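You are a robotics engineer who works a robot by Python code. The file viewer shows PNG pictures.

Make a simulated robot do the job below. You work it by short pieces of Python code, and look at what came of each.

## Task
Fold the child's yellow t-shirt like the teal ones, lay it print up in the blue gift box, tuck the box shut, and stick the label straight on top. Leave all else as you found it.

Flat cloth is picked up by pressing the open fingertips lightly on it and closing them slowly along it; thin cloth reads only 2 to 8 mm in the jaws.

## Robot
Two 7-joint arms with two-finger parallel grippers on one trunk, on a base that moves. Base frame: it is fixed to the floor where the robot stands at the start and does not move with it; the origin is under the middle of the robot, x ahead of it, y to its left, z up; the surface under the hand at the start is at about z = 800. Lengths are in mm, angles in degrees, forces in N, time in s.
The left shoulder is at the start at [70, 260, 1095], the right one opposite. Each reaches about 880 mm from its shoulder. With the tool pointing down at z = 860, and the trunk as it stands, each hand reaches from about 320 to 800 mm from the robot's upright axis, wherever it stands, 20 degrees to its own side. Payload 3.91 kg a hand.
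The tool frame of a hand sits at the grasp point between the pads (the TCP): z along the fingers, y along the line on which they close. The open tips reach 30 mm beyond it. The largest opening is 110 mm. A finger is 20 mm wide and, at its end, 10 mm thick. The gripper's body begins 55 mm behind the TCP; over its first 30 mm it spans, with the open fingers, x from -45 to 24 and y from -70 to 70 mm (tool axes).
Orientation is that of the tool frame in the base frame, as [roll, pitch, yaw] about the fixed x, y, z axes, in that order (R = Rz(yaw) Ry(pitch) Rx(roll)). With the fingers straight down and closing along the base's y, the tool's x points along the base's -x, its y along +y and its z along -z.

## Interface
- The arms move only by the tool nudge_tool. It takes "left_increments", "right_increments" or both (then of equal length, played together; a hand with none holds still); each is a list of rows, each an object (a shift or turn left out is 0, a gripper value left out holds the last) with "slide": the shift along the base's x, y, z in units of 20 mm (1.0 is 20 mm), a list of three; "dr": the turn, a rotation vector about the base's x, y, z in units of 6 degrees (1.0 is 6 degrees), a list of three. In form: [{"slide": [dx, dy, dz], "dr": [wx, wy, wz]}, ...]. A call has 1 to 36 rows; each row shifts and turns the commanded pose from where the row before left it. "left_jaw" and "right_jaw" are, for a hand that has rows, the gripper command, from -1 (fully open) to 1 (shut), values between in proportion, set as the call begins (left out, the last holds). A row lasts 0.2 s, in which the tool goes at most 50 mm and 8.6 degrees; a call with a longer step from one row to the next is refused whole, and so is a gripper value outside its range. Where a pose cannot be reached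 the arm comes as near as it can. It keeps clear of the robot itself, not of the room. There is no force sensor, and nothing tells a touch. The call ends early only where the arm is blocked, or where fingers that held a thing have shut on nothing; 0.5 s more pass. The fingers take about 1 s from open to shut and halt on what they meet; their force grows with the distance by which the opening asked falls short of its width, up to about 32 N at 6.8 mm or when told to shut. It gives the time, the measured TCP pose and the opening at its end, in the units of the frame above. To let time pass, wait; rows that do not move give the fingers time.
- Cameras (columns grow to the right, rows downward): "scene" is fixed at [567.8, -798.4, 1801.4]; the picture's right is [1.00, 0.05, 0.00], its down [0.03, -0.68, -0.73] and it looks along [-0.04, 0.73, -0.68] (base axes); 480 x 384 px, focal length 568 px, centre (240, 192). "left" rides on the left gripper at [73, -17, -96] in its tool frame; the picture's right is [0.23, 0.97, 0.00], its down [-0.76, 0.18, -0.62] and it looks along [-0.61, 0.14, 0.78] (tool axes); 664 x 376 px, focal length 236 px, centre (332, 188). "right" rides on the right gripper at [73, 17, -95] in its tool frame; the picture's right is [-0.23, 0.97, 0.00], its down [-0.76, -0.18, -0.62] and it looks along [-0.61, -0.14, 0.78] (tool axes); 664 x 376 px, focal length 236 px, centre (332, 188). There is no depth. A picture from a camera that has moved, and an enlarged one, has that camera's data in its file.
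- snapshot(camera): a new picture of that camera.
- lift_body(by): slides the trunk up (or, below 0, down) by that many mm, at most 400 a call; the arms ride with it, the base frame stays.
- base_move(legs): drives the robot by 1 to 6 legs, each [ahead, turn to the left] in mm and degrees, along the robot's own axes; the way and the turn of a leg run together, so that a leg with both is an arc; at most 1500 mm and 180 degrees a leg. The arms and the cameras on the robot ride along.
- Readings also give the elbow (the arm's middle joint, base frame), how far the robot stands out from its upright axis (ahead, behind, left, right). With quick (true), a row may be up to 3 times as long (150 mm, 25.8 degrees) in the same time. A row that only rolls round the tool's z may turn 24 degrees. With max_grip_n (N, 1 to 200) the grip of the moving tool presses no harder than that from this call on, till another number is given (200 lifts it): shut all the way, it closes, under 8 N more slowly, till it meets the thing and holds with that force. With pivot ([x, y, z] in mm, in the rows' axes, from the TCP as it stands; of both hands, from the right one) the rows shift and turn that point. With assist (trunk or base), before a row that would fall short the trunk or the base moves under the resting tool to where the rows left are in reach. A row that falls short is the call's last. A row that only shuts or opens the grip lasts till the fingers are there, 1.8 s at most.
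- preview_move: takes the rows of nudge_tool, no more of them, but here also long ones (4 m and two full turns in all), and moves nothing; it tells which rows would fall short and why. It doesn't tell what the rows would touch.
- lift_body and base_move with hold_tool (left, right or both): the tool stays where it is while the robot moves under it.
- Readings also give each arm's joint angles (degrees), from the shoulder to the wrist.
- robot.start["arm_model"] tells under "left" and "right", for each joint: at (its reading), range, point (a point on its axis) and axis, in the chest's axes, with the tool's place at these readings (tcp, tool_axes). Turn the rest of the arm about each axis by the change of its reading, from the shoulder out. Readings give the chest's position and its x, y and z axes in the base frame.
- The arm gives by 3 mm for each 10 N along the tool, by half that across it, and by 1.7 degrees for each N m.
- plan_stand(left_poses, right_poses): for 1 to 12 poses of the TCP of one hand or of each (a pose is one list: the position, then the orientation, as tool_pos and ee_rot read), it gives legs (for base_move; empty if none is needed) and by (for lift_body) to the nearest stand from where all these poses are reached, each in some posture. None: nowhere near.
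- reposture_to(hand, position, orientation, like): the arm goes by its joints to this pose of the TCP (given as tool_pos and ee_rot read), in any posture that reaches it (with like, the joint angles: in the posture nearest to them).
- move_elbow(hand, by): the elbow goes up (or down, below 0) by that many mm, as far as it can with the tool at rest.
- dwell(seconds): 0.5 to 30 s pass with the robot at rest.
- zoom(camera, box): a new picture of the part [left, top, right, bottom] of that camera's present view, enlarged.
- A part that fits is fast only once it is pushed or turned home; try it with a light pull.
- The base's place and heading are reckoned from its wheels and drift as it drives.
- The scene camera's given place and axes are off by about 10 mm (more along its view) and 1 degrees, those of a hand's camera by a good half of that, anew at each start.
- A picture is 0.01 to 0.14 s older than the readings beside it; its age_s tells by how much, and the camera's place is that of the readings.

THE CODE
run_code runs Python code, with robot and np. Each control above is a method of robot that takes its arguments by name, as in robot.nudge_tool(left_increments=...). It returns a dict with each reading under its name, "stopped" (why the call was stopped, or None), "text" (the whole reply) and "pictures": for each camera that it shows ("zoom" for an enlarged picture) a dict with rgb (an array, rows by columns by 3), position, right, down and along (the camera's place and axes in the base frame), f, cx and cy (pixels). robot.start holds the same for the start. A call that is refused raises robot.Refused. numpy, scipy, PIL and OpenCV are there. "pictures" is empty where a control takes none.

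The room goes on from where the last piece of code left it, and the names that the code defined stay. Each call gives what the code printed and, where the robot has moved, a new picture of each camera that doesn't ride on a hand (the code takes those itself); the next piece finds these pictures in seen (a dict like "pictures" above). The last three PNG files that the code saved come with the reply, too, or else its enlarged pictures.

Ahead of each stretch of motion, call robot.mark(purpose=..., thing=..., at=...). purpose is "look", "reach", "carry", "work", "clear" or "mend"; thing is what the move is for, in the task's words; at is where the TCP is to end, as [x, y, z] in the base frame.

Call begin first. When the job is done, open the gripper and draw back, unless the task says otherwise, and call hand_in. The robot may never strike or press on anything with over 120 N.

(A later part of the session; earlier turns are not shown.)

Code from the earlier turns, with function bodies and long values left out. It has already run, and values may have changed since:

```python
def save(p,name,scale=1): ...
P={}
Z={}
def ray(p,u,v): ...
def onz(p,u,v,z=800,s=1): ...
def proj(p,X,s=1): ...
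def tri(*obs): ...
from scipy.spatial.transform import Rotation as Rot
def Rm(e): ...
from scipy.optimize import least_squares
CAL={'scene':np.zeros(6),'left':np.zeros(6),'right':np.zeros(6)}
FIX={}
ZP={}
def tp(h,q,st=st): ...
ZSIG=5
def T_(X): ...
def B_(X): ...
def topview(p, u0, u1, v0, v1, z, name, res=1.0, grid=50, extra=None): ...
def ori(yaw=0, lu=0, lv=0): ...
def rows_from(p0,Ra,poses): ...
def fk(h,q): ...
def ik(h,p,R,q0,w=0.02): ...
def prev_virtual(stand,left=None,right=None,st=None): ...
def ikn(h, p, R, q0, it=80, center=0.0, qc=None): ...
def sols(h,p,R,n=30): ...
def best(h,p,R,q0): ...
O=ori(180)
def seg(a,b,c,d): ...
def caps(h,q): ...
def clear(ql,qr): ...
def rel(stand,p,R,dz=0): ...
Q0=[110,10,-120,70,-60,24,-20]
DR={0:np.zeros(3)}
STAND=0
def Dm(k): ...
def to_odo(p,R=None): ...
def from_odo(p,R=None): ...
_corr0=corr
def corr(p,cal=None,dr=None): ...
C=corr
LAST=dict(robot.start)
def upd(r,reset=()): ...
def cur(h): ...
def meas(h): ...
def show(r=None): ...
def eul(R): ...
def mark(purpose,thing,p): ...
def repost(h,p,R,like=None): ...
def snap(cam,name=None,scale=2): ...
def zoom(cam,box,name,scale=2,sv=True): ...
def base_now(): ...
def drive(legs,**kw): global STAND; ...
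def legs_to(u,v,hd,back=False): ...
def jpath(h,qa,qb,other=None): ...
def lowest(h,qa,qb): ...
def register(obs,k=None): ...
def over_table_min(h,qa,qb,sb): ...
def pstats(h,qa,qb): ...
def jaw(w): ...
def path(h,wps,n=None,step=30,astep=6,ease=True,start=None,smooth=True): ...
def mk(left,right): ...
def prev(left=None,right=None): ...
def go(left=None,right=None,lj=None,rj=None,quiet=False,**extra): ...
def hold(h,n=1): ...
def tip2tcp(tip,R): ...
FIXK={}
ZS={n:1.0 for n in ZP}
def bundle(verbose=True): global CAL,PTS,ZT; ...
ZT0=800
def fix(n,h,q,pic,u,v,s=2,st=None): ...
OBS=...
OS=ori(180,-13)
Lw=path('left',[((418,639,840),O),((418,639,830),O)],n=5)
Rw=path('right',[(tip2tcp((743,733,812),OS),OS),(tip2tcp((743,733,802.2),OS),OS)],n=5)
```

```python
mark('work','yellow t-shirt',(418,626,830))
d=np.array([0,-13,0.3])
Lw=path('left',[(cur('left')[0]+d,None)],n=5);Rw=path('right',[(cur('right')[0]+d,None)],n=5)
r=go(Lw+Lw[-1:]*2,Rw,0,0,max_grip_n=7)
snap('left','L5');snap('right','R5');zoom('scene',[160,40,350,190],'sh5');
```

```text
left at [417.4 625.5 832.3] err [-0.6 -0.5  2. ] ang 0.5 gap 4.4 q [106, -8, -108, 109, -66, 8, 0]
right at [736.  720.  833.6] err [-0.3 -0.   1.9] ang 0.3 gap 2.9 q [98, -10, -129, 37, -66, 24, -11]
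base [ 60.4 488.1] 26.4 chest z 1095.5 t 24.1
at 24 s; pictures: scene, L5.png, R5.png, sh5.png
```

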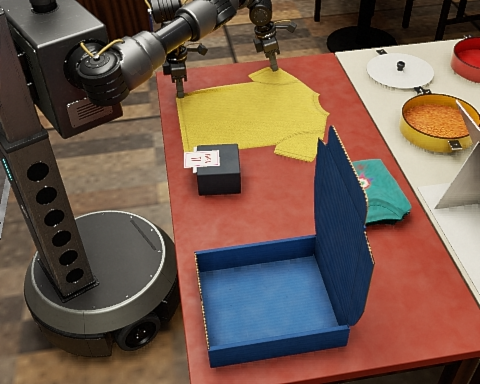

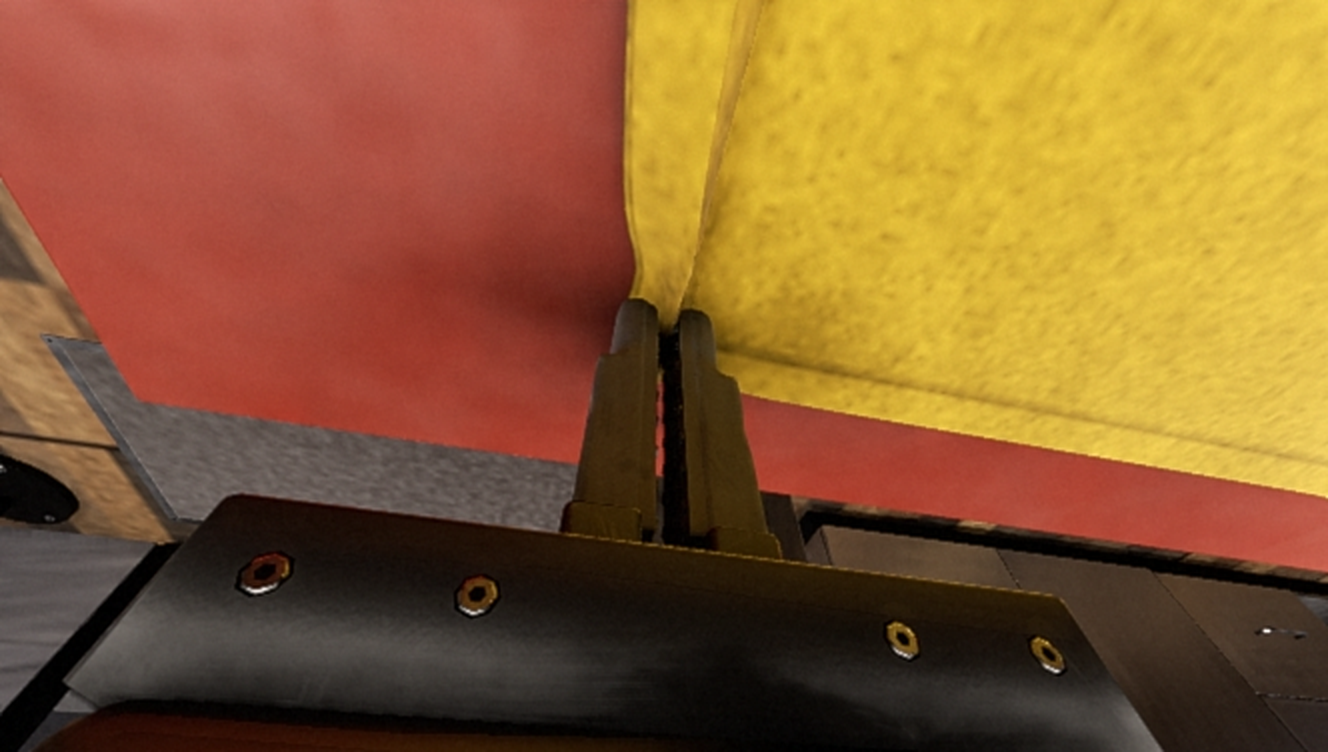

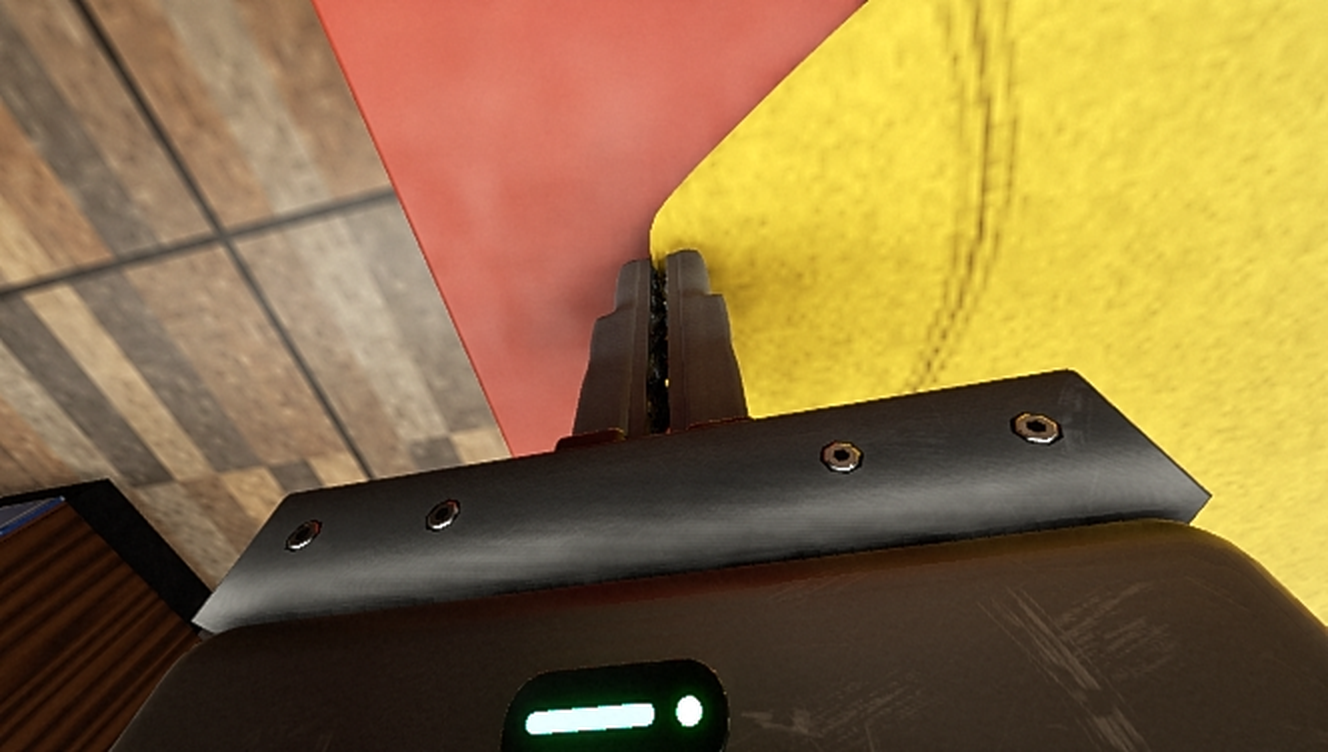

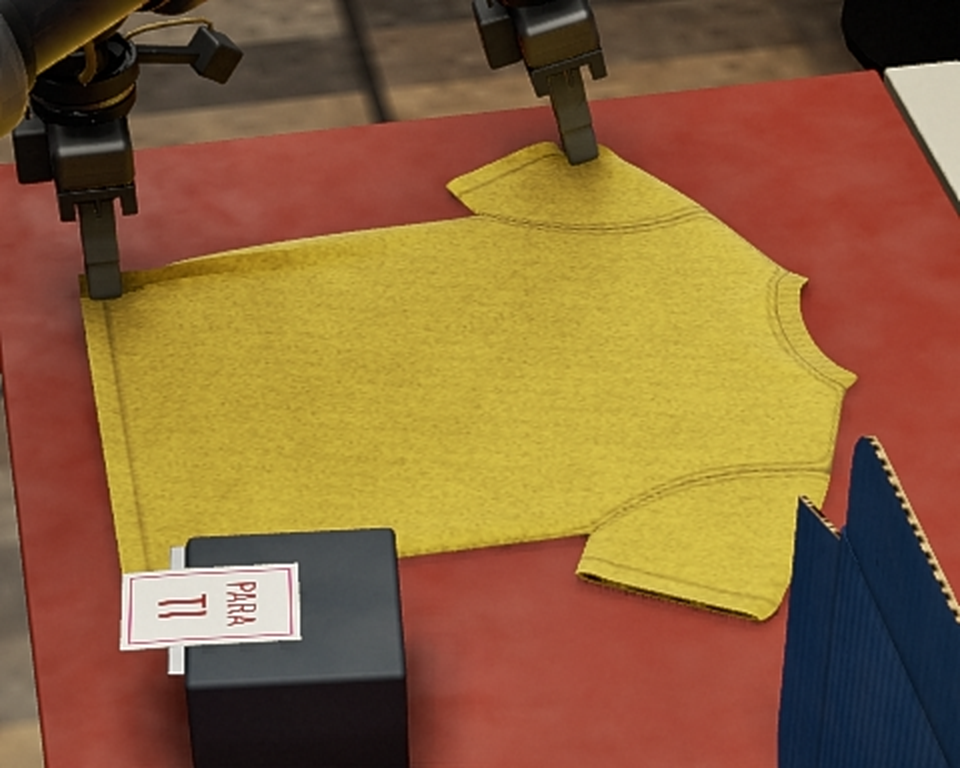

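```python
def arc(p0,Rf,vf,vend,zend,ths,hfac=.82,du=0):
    # p0: fingertip start (table frame); returns TCP poses
    d0=p0[1]-vf;d1=vf-vend;out=[]
    for th in ths:
        t=th/180;a=np.radians(th);d=d0+(d1-d0)*t
        k=1-(1-hfac)*abs(np.sin(a))**.8
        tip=np.array([p0[0]+du*t,vf+d*k*np.cos(a),p0[2]+(zend-p0[2])*t+abs(d)*k*np.sin(a)])
        R=Rf(t);out.append((tip2tcp(tip,R),R))
    return out
def tipof(h): p,R=meas(h);return p+R[:,2]*30
tL,tR=tipof('left'),tipof('right');print(tL,tR)
ths=np.r_[5,13,23,34,45,56,67,78,89,100,111,122,133,144,154,163,171,177,180]
AL=arc(tL,lambda t:O,583,544,813,ths,.95);AR=arc(tR,lambda t:ori(180,-13+5*t),583,452,816,ths,.85)
prev(AL,AR)
mark('work','yellow t-shirt',AR[-1][0])
r=go(AL[:10],AR[:10])
snap('left','L6');snap('right','R6');zoom('scene',[160,20,350,172],'sh6');
```

```text
[417.4 625.4 802.3] [742.7 720.2 804.4]
preview: every row is in reach
left at [417.1 575.9 876.2] err [-0.3 -0.4  0. ] ang 0.4 gap 4.9 q [111, -14, -102, 106, -68, 15, 4]
right at [737.8 563.1 952.4] err [ 0.4 -0.1 -0.1] ang 0.3 gap 2.9 q [117, 18, -121, 78, -72, 19, -7]
base [ 60.4 488.1] 26.5 chest z 1094.4 t 26.7
at 28 s; pictures: scene, L6.png, R6.png, sh6.png
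```

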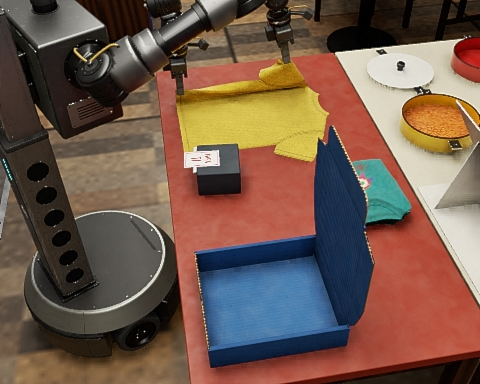

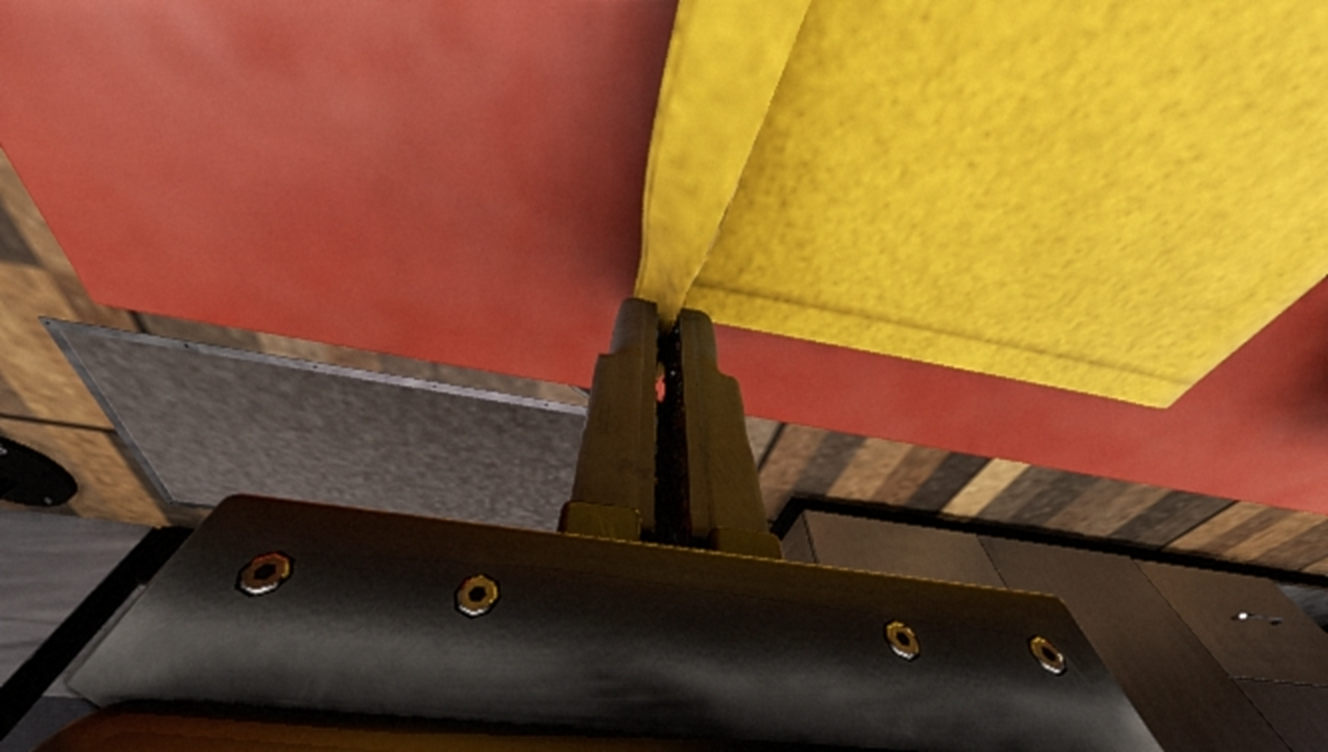

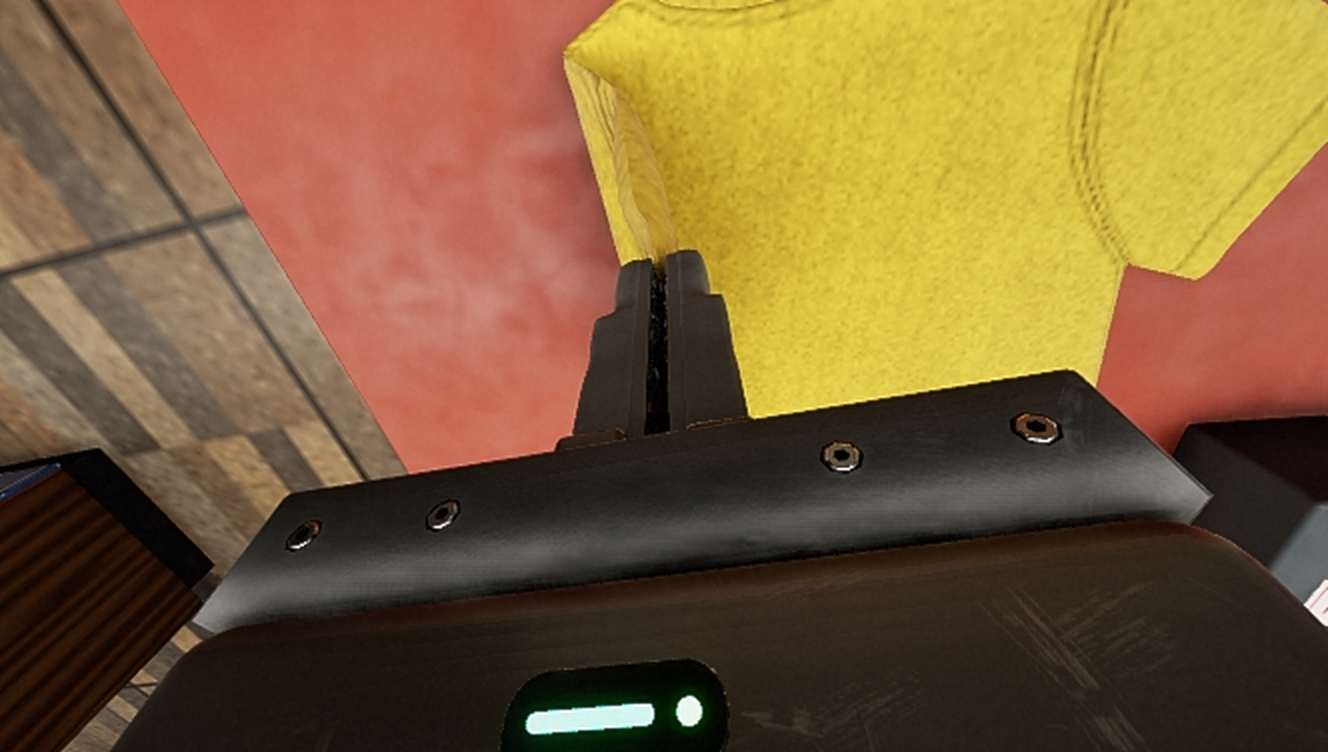

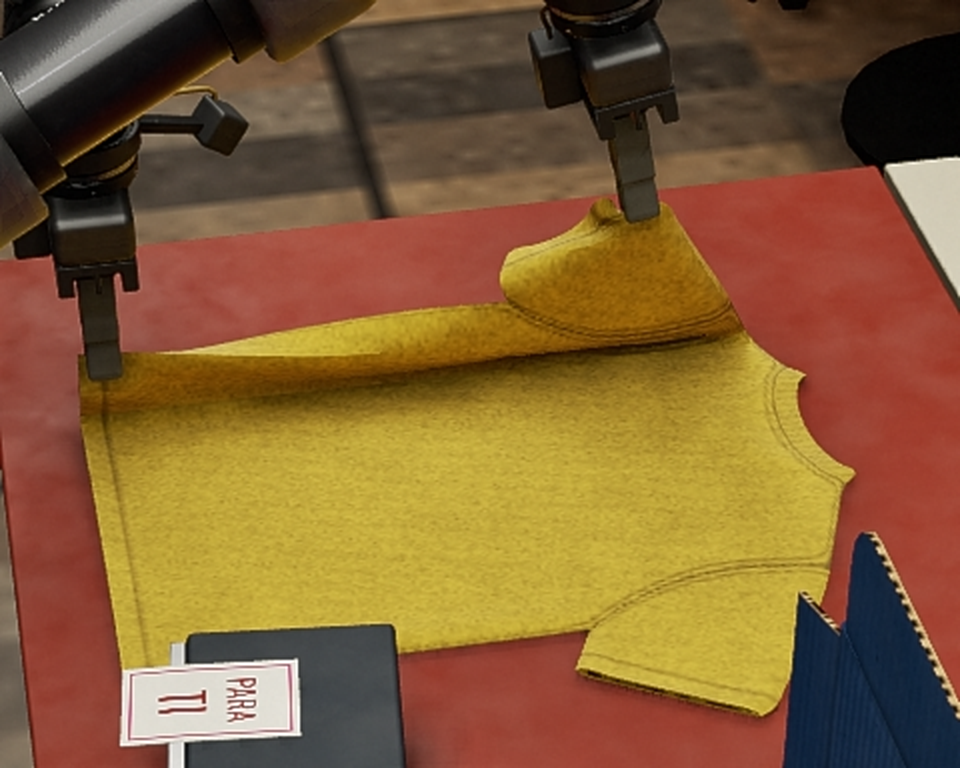

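```python
r=go(AL[10:],AR[10:])
snap('left','L7',1.5);snap('right','R7',1.5);zoom('scene',[160,40,350,192],'sh7',sv=False);topview(Z['sh7'],330,950,180,800,808,'top',0.65);
```

```text
left at [417.2 544.  843.5] err [-0.2 -0.   0.5] ang 0.4 gap 4.9 q [107, -19, -104, 102, -67, 12, 5]
right at [738.5 452.7 846. ] err [-0.   0.7  0.3] ang 0.4 gap 2.9 q [110, 34, -125, 91, -65, 8, -8]
base [ 60.4 488.1] 26.5 chest z 1094.4 t 30.1
at 31 s; pictures: scene, L7.png, R7.png, top.png
```

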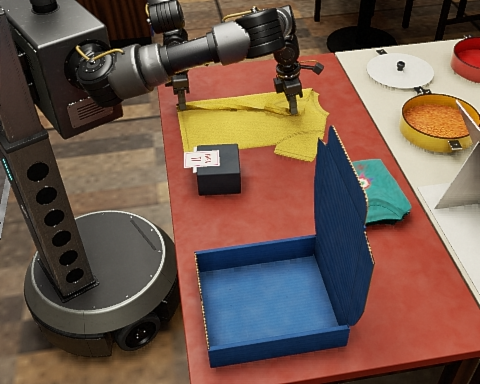

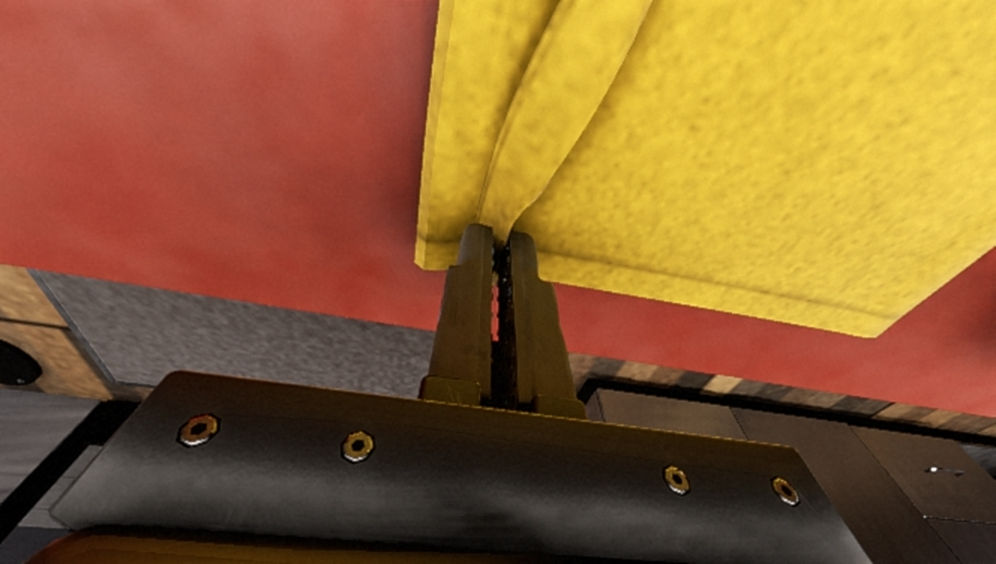

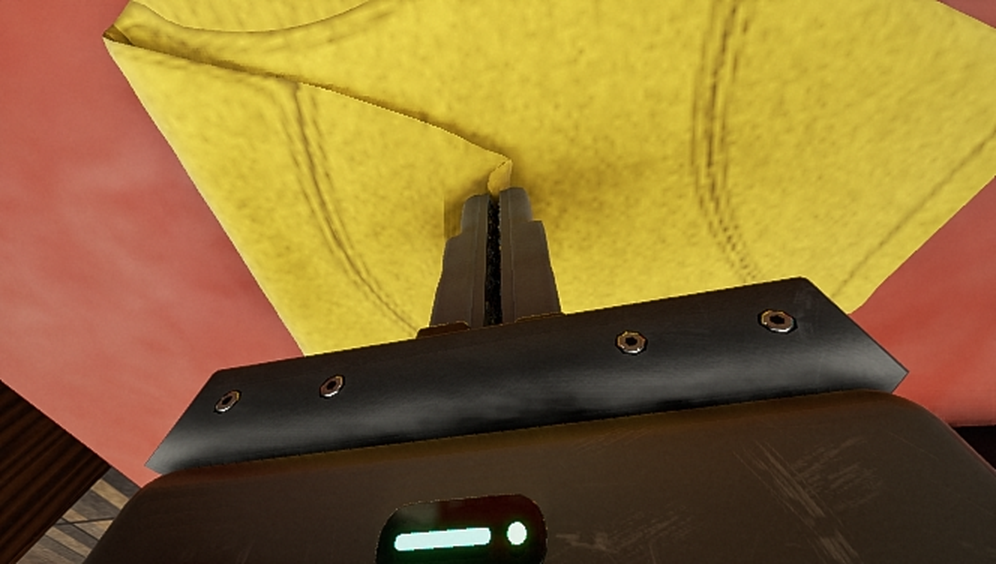

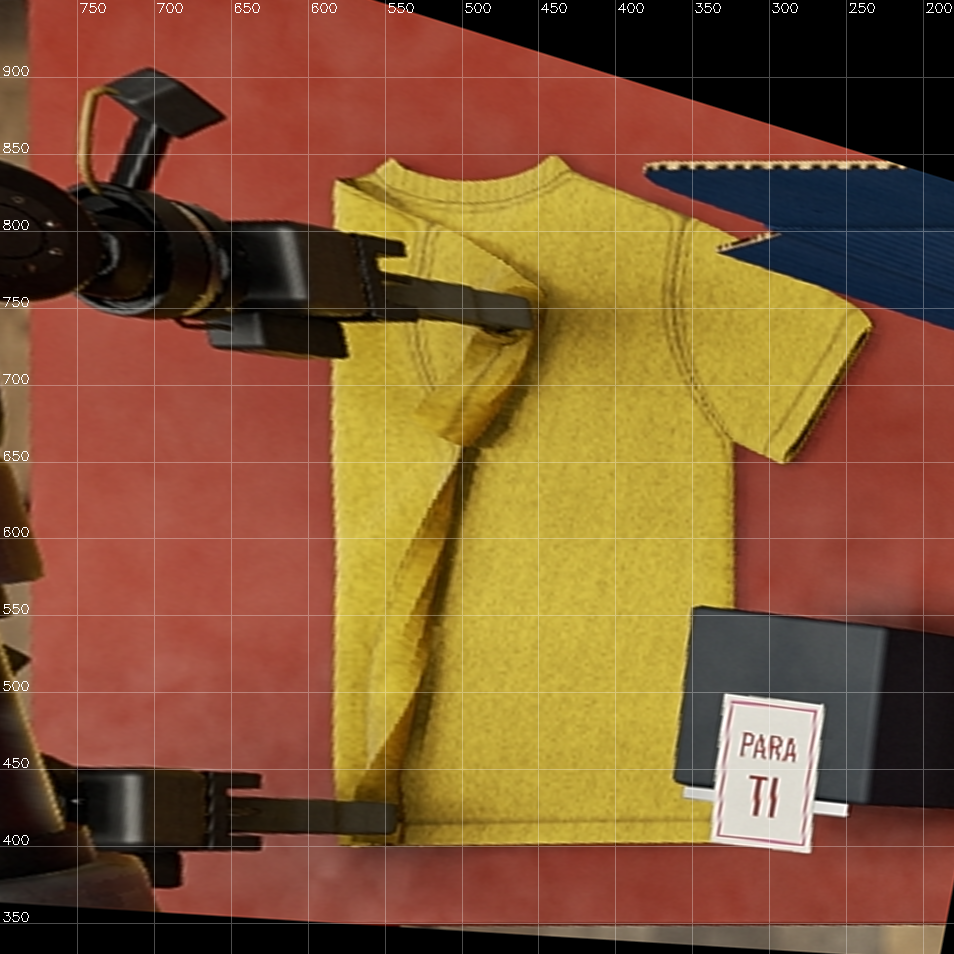

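```python
mark('clear','yellow t-shirt',cur('right')[0]+[0,-14,14])
Lw=path('left',[(cur('left')[0]+[0,-10,14],None)],n=4);Rw=path('right',[(cur('right')[0]+[0,-14,14],None)],n=4)
prev(Lw,Rw)
r=go(Lw,Rw,64,64)
snap('left','L8',1.5);snap('right','R8',1.5);zoom('scene',[160,40,350,192],'sh8',sv=False);topview(Z['sh8'],330,950,180,800,808,'top',0.65);
```

```text
preview: every row is in reach
left at [417.7 534.2 857.4] err [0.3 0.2 0.4] ang 0.4 gap 63.8 q [109, -20, -102, 101, -68, 14, 6]
right at [738.4 438.3 859.7] err [-0.1  0.3 -0. ] ang 0.3 gap 64.2 q [112, 36, -125, 93, -66, 8, -10]
base [ 60.4 488.1] 26.5 chest z 1094.4 t 31.7
at 32 s; pictures: scene, L8.png, R8.png, top.png
```

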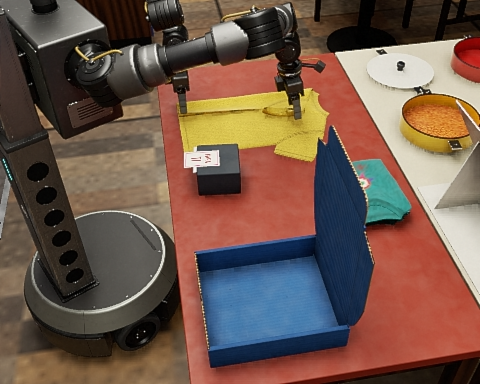

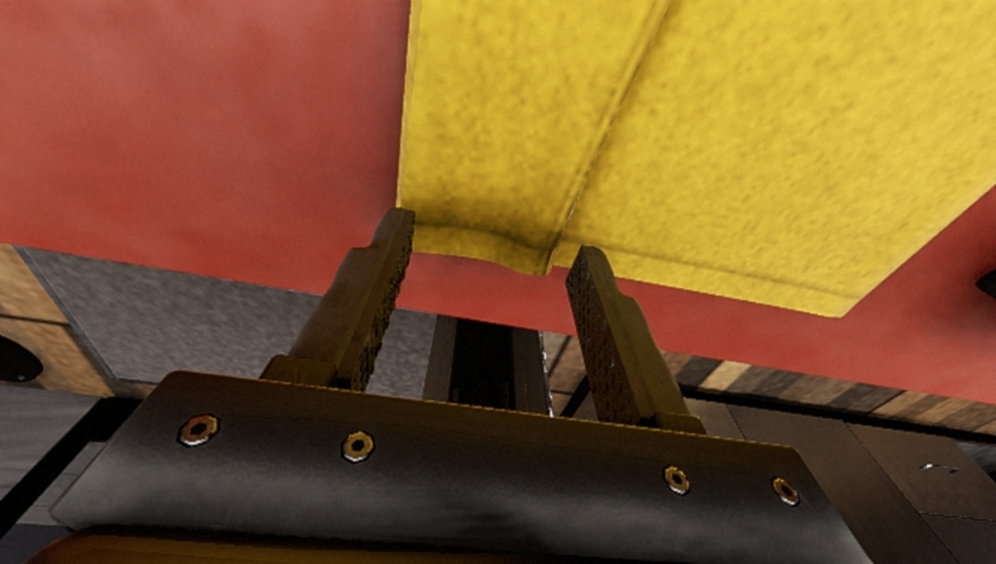

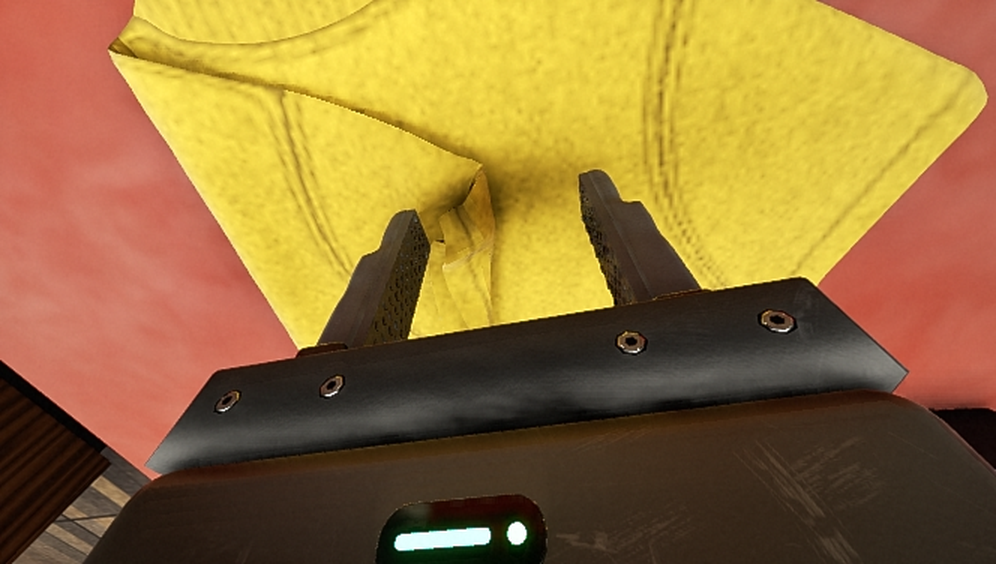

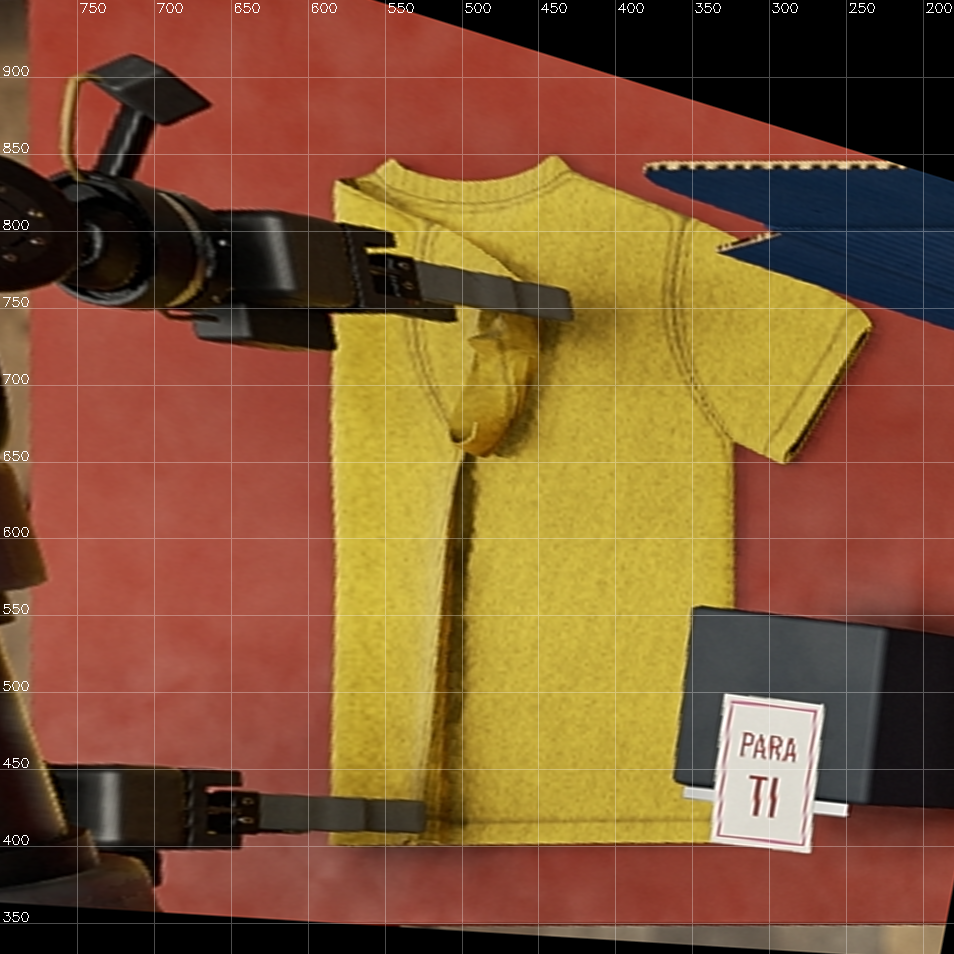

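```python
zoom('scene',[255,85,325,141],'cuff');zoom('right',[230,90,430,230],'Rcuff');zoom('scene',[165,85,275,145],'edge');
```

```text
at 32 s; pictures: cuff.png, Rcuff.png, edge.png
```

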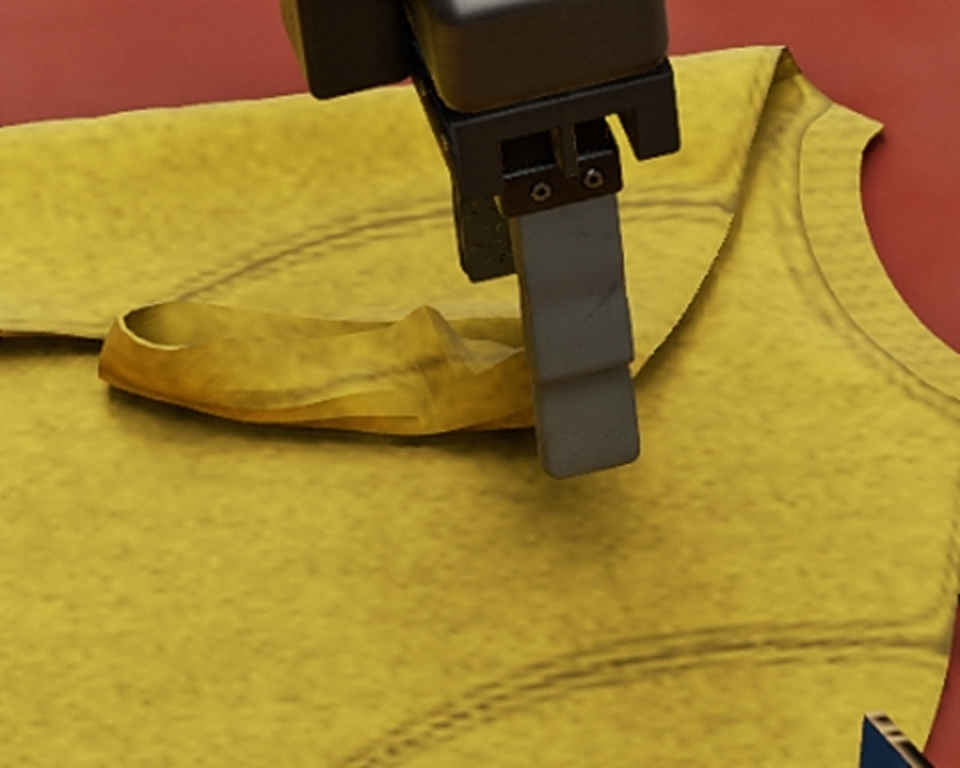

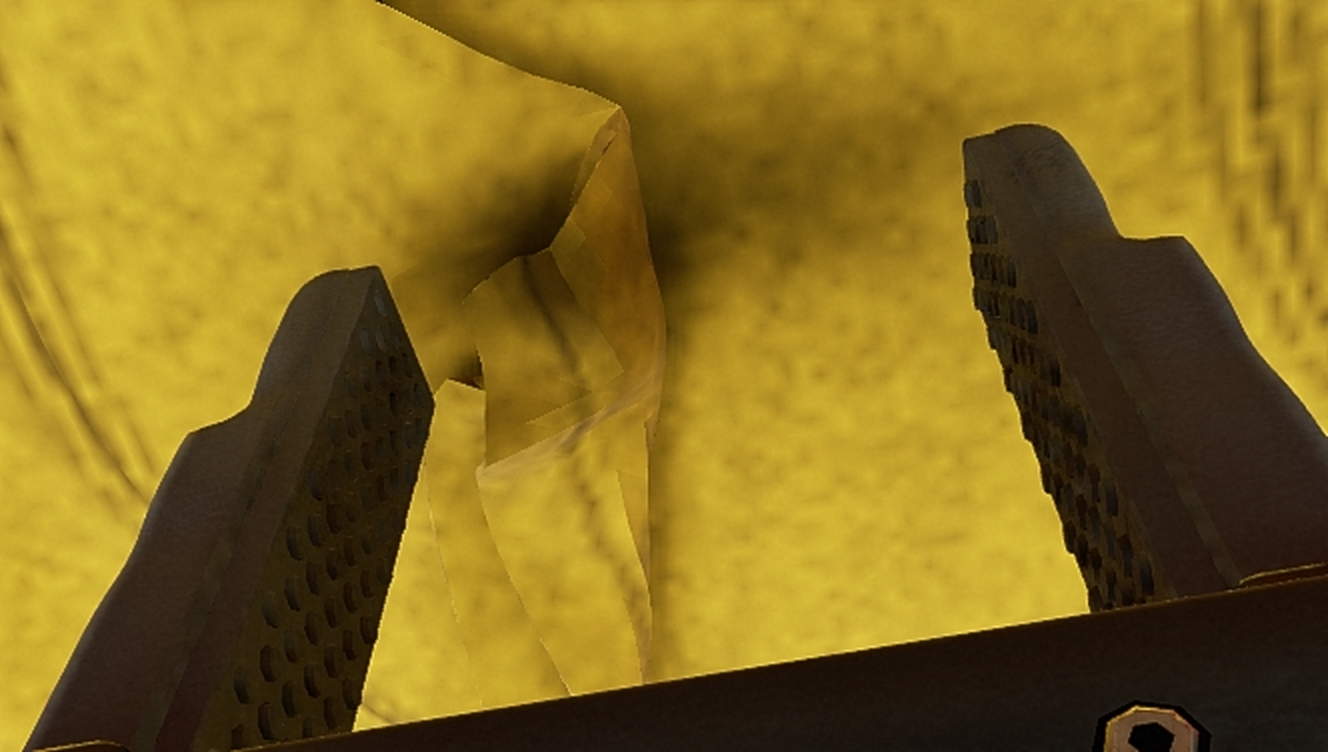

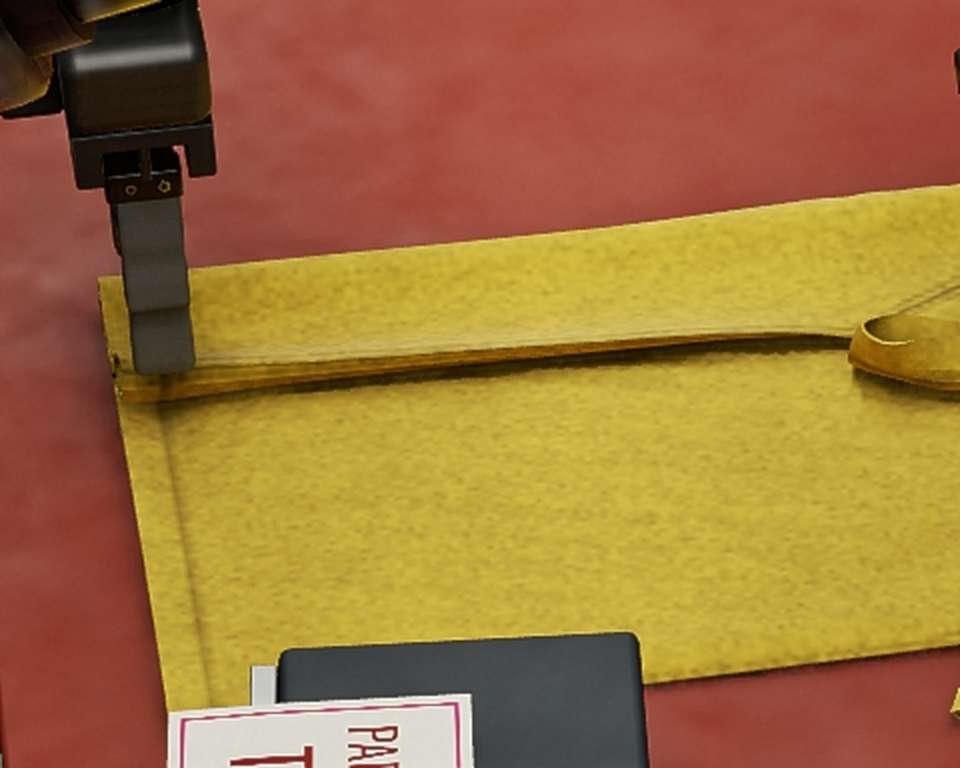

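```python
OS=ori(180,-6)
mark('work','yellow t-shirt',(716,362,845))
Rw=path('right',[(tip2tcp((724,456,826),OS),OS),(tip2tcp((720,455,813.5),OS),OS)],n=4)
Rw+=path('right',[(tip2tcp((720,375,812.5),OS),OS),(tip2tcp((720,360,822),OS),OS)],start=Rw[-1],step=14)
prev(None,Rw)
r=go(None,Rw)
snap('right','R9',1.5);zoom('scene',[255,85,335,149],'cuff');zoom('scene',[160,40,350,192],'sh9',sv=False);topview(Z['sh9'],330,950,180,800,808,'top',0.65);
b=base_now()
for hd in (-22,-24,-26):
  for pl,pr in [((736,257,832),(418,351,830)),((738,540,845),(418,456,845))]:
    ql,ml,el=best('left',*rel((b[0],b[1],hd),pl,ori(180,-11)),Q0);qr,mr,er=best('right',*rel((b[0],b[1],hd),pr,O),Q0)
    print(hd,ql.round(0),round(ml),round(el,1),qr.round(0),round(mr),round(er,1),'clear',round(clear(ql,qr)))
```

```text
preview: every row is in reach
left at [417.9 534.3 857.2] err [0.5 0.3 0.2] ang 0.4 gap 63.8 q [109, -20, -102, 101, -68, 14, 6]
right at [717.  359.9 852. ] err [ 0.1 -0.1  0.2] ang 0.2 gap 64.2 q [115, 48, -128, 101, -67, 6, -13]
base [ 60.4 488.1] 26.5 chest z 1095.4 t 35.0
-22 [  95.  -22. -153.   25.  -54.   48.   -4.] -6 0.0 [ 106.   -4. -109.  114.  -65.    7.    5.] 19 0.0 clear -1
-22 [ 110.   30. -126.   90.  -63.    6.   -9.] 21 0.0 [100. -18. -96. 102. -79.   7.   8.] 5 0.0 clear 150
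-24 [  95.  -18. -142.   23.  -63.   40.  -13.] 5 0.0 [ 105.   -6. -108.  112.  -67.    7.    3.] 17 0.0 clear 3
-24 [ 110.   33. -126.   93.  -63.    5.   -8.] 21 0.0 [ 99. -19. -95. 100. -80.   7.   5.] 4 0.0 clear 147
-26 [  98.  -12. -136.   35.  -63.   32.   -9.] 11 0.0 [ 104.   -7. -106.  110.  -68.    7.    1.] 16 0.0 clear 30
-26 [ 111.   36. -127.   95.  -64.    4.   -7.] 20 0.0 [ 98. -21. -94.  97. -82.   6.   3.] 2 0.0 clear 143
at 35 s; pictures: scene, R9.png, cuff.png, top.png
```

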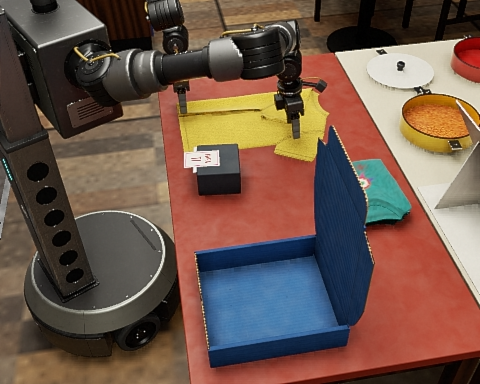

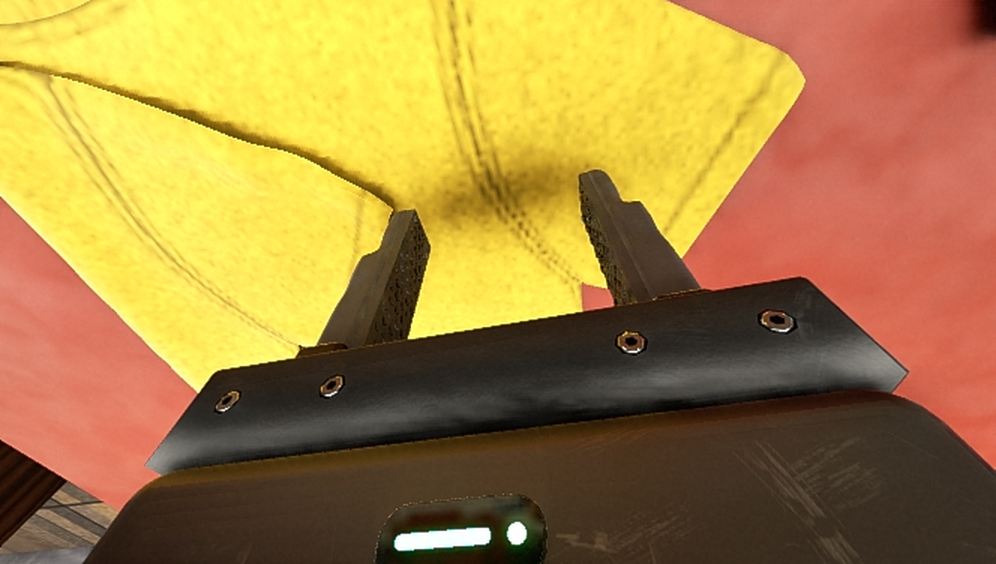

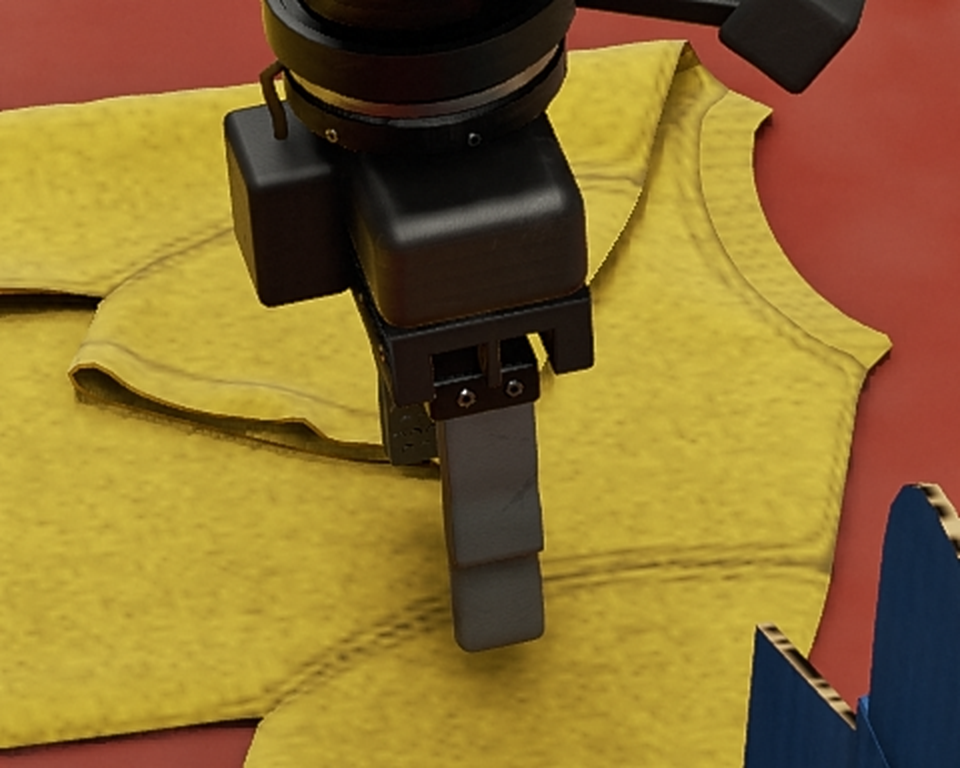

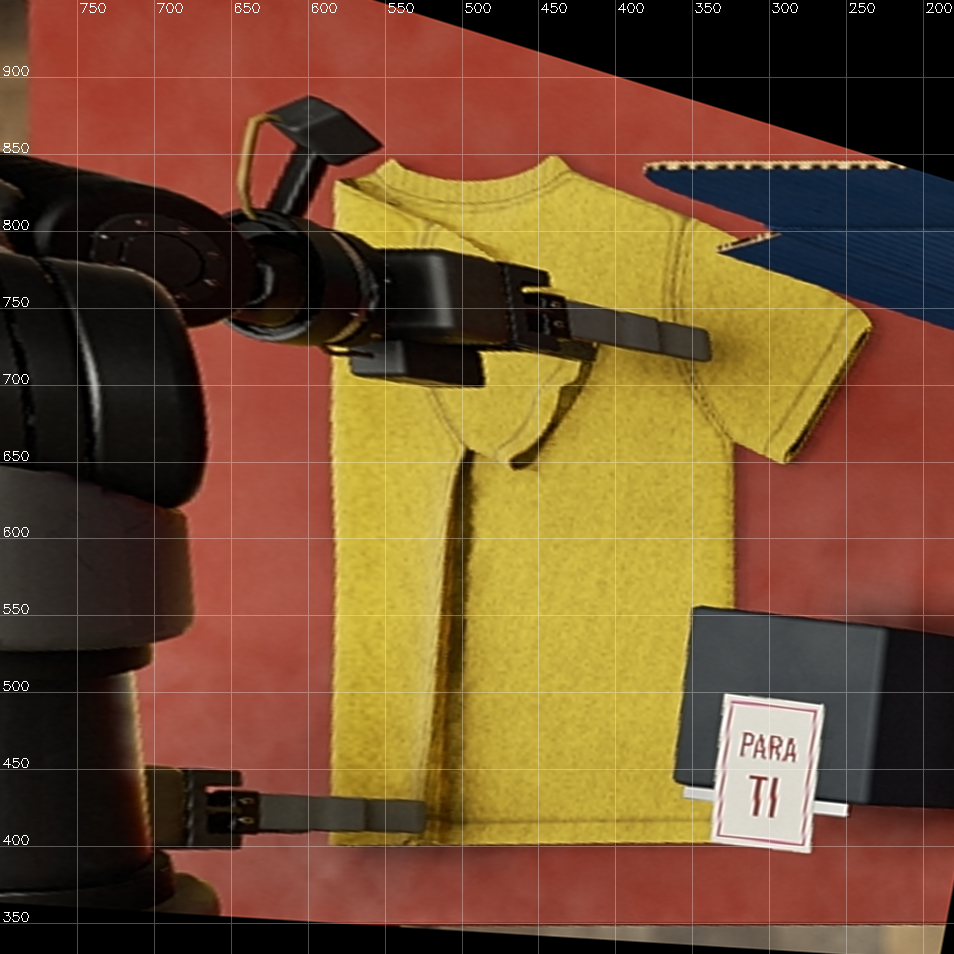

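```python
def before_turn(p,R,turn):
    b=base_now();Rt=Rot.from_euler('z',-turn,degrees=True).as_matrix();c=np.array([b[0],b[1],0])
    return Rt@(np.array(p,float)-c)+c,Rt@R
turn=-26.3-base_now()[2]
OS=ori(180,-13)
pl=before_turn((728,268,880),OS,turn);pr=before_turn((418,356,880),O,turn);print(pl[0],pr[0])
Lw=path('left',[(cur('left')[0]+[10,25,35],None),pl],step=36)
Rw=path('right',[(cur('right')[0]+[-25,10,35],None),pr],n=len(Lw))
print(len(Lw))
if prev(Lw,Rw):
    mark('reach','yellow t-shirt',(728,268,880))
    r=go(Lw,Rw,32,32)
    r=drive([[0,turn]]);show(r)
    snap('left','L10');snap('right','R10');zoom('scene',[160,40,350,192],'sh10')
```

```text
[639.7 886.3 880. ] [382.  692.8 880. ]
14
preview: every row is in reach
left at [639.5 886.5 880.6] err [-0.2  0.2  0.6] ang 0.4 gap 32.9 q [104, -7, -126, 45, -70, 23, -9]
right at [381.9 692.6 880.2] err [-0.1 -0.3  0.2] ang 0.3 gap 32.1 q [114, -8, -107, 111, -63, 15, 3]
base [ 60.4 488.1] 26.5 chest z 1094.4 t 38.3
left at [727.5 268.6 880.6] err [0. 0. 0.] ang 0.0 gap 32.9 q [104, -7, -126, 45, -70, 24, -9]
right at [417.  355.8 880.1] err [0. 0. 0.] ang 0.0 gap 32.1 q [114, -8, -107, 111, -63, 15, 3]
base [ 56.3 487.7] -26.0 chest z 1094.4 t 41.4
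at 41 s; pictures: scene, L10.png, R10.png, sh10.png
```

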